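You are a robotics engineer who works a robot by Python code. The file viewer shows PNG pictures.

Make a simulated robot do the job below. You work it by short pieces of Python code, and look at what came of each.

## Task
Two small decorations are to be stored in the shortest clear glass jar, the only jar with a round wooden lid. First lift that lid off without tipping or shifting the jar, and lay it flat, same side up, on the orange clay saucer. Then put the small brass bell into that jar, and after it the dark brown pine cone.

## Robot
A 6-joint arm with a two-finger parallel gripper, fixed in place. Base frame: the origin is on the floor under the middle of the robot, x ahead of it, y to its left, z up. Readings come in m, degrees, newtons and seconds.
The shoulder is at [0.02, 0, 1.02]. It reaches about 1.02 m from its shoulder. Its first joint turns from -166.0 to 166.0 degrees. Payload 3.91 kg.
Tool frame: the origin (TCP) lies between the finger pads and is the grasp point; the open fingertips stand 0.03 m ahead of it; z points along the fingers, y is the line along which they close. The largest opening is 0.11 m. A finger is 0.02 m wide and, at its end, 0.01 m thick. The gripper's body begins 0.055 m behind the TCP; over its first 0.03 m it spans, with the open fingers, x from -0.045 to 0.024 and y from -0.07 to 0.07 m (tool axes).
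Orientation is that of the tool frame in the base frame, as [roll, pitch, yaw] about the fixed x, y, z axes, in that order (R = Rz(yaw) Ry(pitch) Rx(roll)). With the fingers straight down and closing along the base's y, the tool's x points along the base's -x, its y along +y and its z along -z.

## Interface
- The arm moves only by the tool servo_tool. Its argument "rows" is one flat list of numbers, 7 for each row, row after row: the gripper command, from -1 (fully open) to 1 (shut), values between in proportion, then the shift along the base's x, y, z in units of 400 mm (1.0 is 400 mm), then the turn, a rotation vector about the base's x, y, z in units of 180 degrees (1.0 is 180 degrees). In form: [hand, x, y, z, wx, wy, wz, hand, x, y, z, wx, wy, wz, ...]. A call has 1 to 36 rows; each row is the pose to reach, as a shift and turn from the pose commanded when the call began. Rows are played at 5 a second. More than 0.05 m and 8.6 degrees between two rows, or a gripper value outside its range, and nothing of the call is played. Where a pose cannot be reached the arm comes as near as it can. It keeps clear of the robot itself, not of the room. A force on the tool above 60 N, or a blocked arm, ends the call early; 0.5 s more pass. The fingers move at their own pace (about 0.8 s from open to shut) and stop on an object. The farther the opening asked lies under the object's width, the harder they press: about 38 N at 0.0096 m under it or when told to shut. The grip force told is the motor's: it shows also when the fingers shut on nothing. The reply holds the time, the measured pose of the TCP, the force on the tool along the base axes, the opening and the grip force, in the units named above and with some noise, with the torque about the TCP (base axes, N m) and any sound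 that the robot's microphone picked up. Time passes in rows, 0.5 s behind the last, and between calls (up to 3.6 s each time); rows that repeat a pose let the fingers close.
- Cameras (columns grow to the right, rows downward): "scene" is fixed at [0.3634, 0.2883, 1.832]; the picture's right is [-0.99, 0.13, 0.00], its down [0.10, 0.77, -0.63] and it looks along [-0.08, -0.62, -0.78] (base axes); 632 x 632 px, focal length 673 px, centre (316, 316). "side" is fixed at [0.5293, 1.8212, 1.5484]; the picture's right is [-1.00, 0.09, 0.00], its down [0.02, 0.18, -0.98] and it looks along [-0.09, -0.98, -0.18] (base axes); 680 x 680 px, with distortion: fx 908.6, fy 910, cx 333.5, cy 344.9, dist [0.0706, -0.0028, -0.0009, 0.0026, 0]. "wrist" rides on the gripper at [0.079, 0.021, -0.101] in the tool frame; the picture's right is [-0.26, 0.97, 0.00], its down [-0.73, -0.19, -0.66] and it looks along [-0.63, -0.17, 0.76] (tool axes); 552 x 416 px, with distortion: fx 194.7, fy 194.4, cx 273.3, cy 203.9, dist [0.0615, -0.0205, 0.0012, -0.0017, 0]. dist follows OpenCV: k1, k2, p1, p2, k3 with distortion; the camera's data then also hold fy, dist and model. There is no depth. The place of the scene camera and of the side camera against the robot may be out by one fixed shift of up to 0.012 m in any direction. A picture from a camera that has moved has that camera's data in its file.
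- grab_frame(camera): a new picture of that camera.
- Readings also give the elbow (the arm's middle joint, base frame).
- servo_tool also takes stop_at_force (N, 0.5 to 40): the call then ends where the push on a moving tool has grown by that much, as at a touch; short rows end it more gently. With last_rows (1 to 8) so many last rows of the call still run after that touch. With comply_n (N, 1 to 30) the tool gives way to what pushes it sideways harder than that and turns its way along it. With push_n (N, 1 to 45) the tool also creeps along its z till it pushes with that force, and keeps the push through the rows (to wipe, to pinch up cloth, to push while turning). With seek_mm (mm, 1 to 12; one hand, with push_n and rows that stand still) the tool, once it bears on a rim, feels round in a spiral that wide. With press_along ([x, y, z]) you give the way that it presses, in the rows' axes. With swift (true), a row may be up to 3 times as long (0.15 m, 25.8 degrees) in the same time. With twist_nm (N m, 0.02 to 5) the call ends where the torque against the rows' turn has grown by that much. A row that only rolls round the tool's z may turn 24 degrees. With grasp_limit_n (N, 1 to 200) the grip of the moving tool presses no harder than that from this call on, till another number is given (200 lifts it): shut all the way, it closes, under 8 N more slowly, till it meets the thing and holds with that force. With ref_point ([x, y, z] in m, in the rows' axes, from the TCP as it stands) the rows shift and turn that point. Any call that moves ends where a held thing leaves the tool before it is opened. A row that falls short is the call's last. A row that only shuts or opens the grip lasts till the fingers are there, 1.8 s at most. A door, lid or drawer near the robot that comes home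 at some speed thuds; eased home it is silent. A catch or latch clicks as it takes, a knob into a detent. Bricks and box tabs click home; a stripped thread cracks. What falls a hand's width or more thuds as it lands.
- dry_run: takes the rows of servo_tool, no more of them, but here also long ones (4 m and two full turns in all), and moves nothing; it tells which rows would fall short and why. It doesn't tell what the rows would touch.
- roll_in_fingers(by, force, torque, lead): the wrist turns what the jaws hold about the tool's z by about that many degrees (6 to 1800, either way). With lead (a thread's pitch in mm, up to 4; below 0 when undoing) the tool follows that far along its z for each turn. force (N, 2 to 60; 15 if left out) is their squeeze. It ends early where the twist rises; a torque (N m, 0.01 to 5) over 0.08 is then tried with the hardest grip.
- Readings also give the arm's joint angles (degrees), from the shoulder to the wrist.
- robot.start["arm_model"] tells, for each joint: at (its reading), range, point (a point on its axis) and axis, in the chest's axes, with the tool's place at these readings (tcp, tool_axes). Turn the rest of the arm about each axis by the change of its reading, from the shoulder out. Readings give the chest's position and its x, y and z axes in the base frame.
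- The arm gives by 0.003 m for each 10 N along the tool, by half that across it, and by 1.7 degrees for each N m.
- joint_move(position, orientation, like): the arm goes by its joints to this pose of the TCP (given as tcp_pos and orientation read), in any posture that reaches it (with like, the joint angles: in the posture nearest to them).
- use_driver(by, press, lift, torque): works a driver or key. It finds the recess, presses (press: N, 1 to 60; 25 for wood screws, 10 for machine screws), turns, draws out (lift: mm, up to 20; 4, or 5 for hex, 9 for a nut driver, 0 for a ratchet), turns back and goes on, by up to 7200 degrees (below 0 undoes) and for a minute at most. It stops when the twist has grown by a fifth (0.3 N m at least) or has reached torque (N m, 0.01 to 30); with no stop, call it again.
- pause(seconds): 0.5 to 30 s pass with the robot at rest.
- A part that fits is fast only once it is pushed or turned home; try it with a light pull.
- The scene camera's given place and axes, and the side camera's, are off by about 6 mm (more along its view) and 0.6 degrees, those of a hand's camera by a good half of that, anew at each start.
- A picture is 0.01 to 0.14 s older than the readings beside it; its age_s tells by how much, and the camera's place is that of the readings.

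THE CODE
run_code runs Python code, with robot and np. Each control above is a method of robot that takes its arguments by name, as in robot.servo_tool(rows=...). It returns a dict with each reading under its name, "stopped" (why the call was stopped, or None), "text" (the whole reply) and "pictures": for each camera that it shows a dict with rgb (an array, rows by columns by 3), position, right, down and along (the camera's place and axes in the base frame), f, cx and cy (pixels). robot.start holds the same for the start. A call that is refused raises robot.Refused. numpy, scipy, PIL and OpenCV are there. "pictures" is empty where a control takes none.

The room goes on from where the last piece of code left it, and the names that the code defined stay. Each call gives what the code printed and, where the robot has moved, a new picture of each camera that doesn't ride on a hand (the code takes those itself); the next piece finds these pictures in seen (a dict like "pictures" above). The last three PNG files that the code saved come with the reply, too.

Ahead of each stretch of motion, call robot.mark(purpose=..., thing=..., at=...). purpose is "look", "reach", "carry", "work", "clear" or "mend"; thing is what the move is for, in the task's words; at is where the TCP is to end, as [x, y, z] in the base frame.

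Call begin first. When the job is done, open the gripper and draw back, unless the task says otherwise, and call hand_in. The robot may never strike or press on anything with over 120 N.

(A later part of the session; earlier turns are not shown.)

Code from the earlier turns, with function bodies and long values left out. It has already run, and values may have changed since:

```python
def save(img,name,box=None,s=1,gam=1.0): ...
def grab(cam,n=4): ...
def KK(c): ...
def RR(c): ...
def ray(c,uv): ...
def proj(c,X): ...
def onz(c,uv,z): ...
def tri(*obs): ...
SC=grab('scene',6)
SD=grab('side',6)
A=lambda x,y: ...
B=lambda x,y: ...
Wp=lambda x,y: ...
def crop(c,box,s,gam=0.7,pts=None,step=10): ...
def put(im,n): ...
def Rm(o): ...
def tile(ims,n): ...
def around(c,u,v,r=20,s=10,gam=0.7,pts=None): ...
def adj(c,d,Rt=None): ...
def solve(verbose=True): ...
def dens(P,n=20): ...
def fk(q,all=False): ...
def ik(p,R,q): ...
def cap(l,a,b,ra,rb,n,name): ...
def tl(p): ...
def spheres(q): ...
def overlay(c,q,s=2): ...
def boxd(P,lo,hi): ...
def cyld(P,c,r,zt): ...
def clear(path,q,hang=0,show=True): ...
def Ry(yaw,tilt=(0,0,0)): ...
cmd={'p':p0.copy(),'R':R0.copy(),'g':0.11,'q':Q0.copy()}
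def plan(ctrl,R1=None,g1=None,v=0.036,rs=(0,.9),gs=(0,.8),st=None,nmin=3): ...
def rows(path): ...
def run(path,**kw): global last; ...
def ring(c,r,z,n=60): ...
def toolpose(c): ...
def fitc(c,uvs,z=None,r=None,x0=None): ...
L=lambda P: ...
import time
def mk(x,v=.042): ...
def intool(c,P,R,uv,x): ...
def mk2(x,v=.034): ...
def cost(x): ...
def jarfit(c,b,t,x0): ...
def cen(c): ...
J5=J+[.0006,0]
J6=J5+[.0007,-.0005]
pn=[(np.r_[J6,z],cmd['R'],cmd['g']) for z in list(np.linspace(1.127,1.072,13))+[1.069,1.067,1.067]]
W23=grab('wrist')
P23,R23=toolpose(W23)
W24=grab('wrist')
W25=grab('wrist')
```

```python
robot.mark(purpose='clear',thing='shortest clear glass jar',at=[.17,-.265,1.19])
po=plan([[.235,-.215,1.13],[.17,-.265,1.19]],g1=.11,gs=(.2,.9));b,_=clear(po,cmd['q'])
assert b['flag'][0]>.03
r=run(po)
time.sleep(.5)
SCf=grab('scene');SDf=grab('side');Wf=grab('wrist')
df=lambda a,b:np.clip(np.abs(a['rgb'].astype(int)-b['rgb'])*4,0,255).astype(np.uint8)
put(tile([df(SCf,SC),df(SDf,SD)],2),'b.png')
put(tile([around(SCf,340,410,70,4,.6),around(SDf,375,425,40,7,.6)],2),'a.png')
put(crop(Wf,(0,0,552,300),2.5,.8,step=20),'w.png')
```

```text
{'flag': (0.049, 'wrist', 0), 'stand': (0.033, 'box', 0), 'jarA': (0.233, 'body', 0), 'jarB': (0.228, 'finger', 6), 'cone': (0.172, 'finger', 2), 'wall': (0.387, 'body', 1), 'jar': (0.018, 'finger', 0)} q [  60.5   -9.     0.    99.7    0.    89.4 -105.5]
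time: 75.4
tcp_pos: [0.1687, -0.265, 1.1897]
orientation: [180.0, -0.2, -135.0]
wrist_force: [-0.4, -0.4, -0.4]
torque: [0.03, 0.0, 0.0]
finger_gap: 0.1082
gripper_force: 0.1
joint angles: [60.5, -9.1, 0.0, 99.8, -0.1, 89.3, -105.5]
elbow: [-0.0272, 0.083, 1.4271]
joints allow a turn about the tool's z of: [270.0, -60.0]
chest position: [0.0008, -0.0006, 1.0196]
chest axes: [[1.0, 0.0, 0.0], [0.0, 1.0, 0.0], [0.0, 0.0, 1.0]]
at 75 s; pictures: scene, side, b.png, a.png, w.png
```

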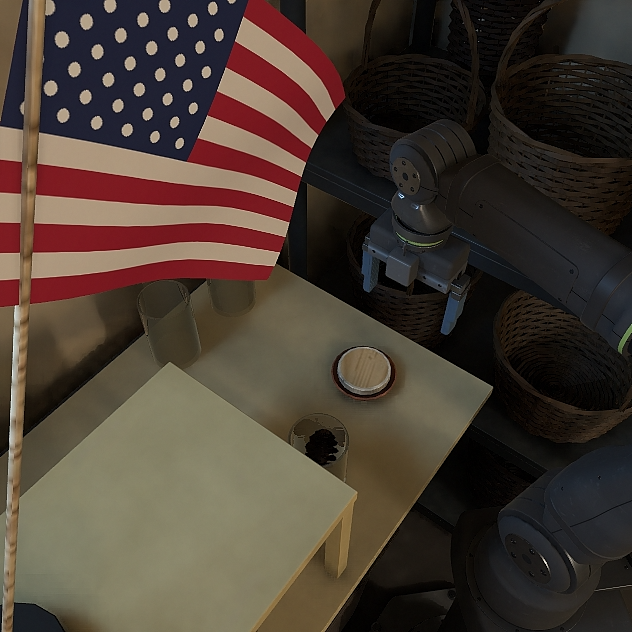

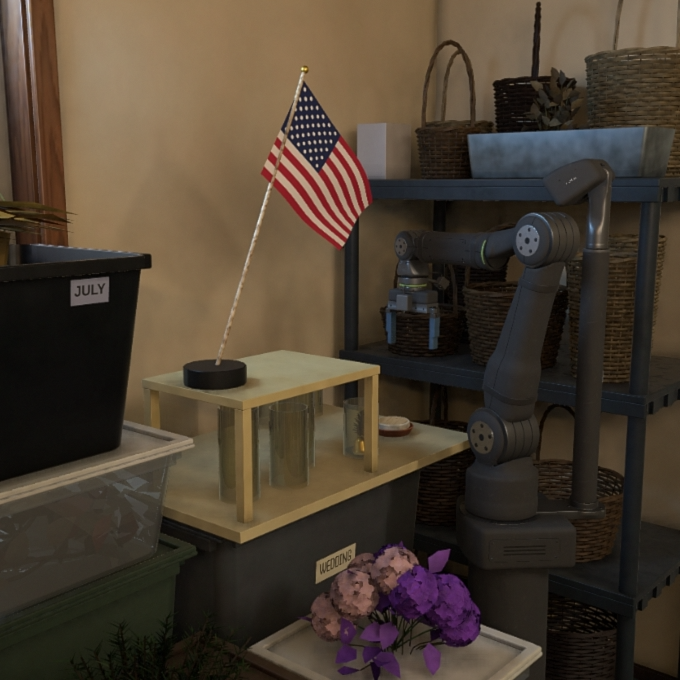

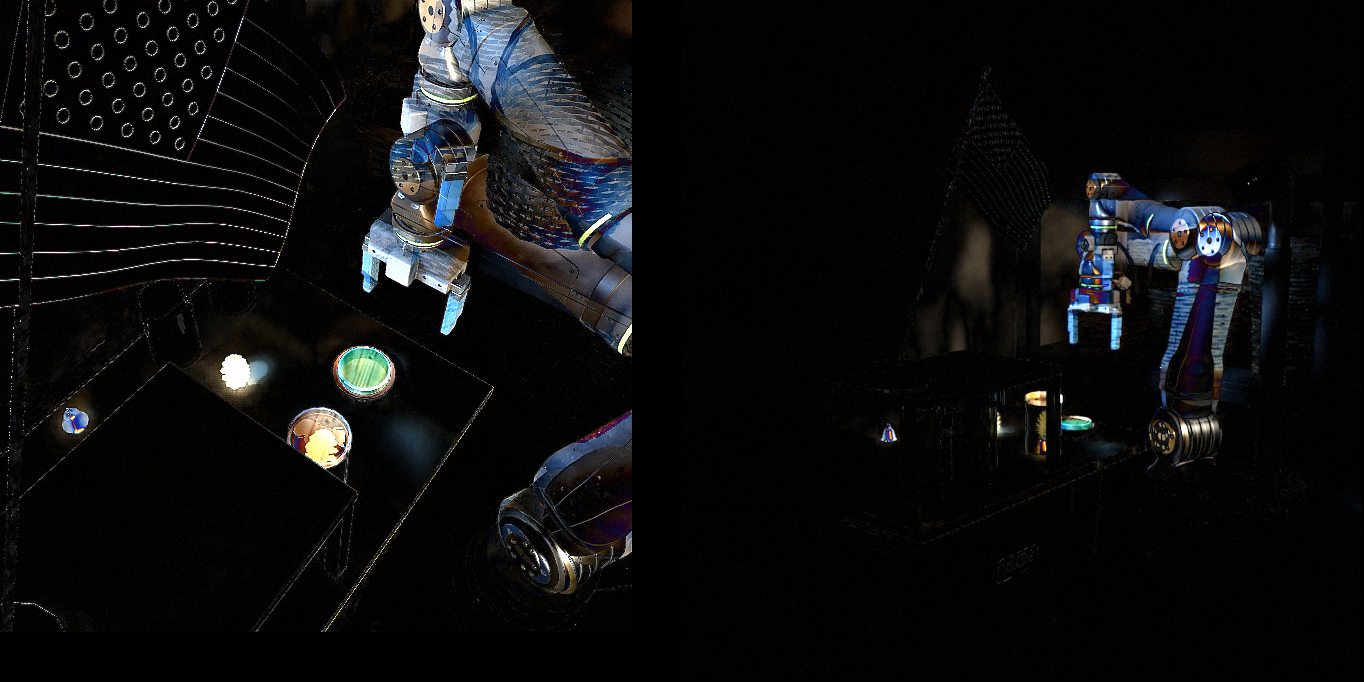

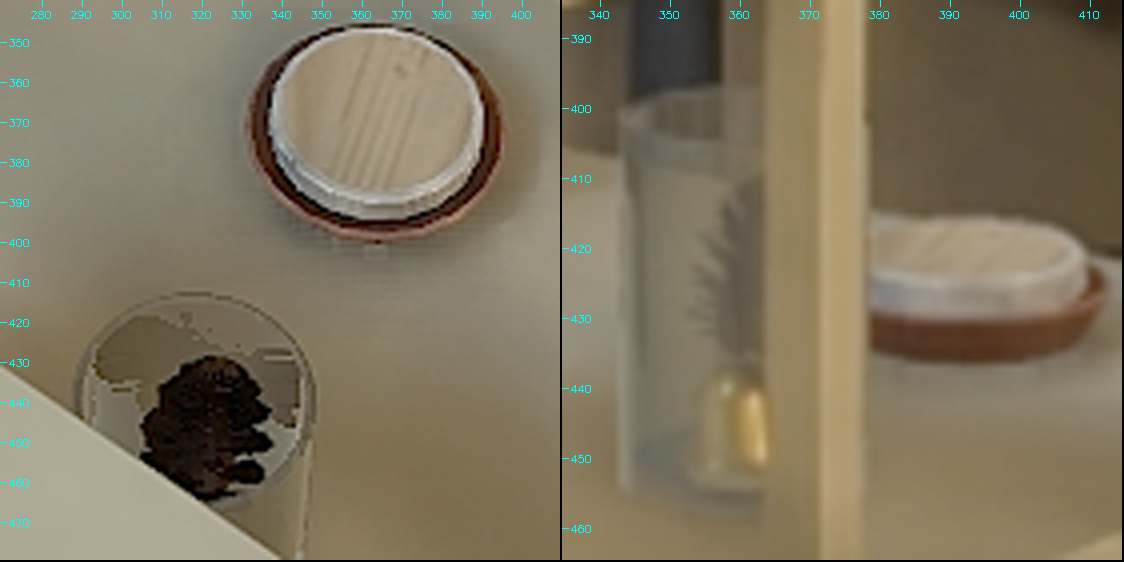

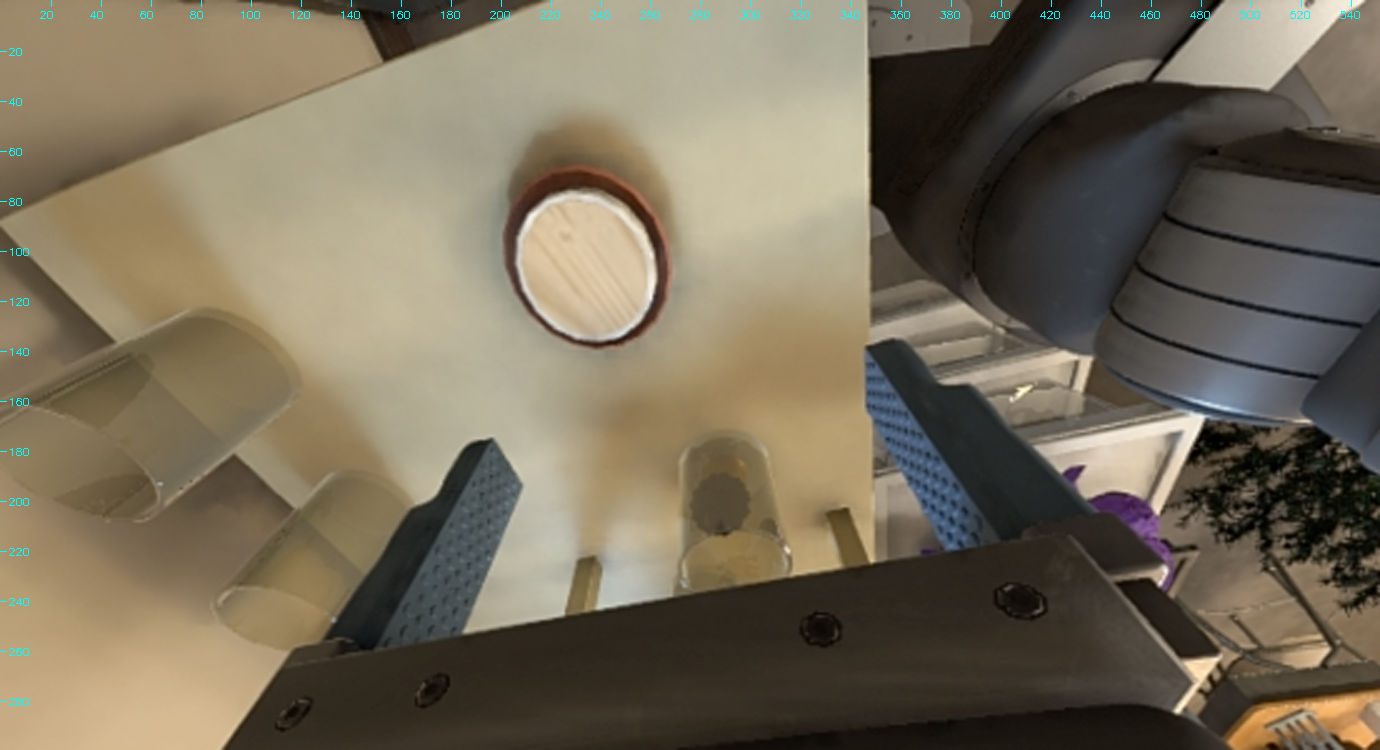

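Request:
hand_in()

```text
Handed in.
```

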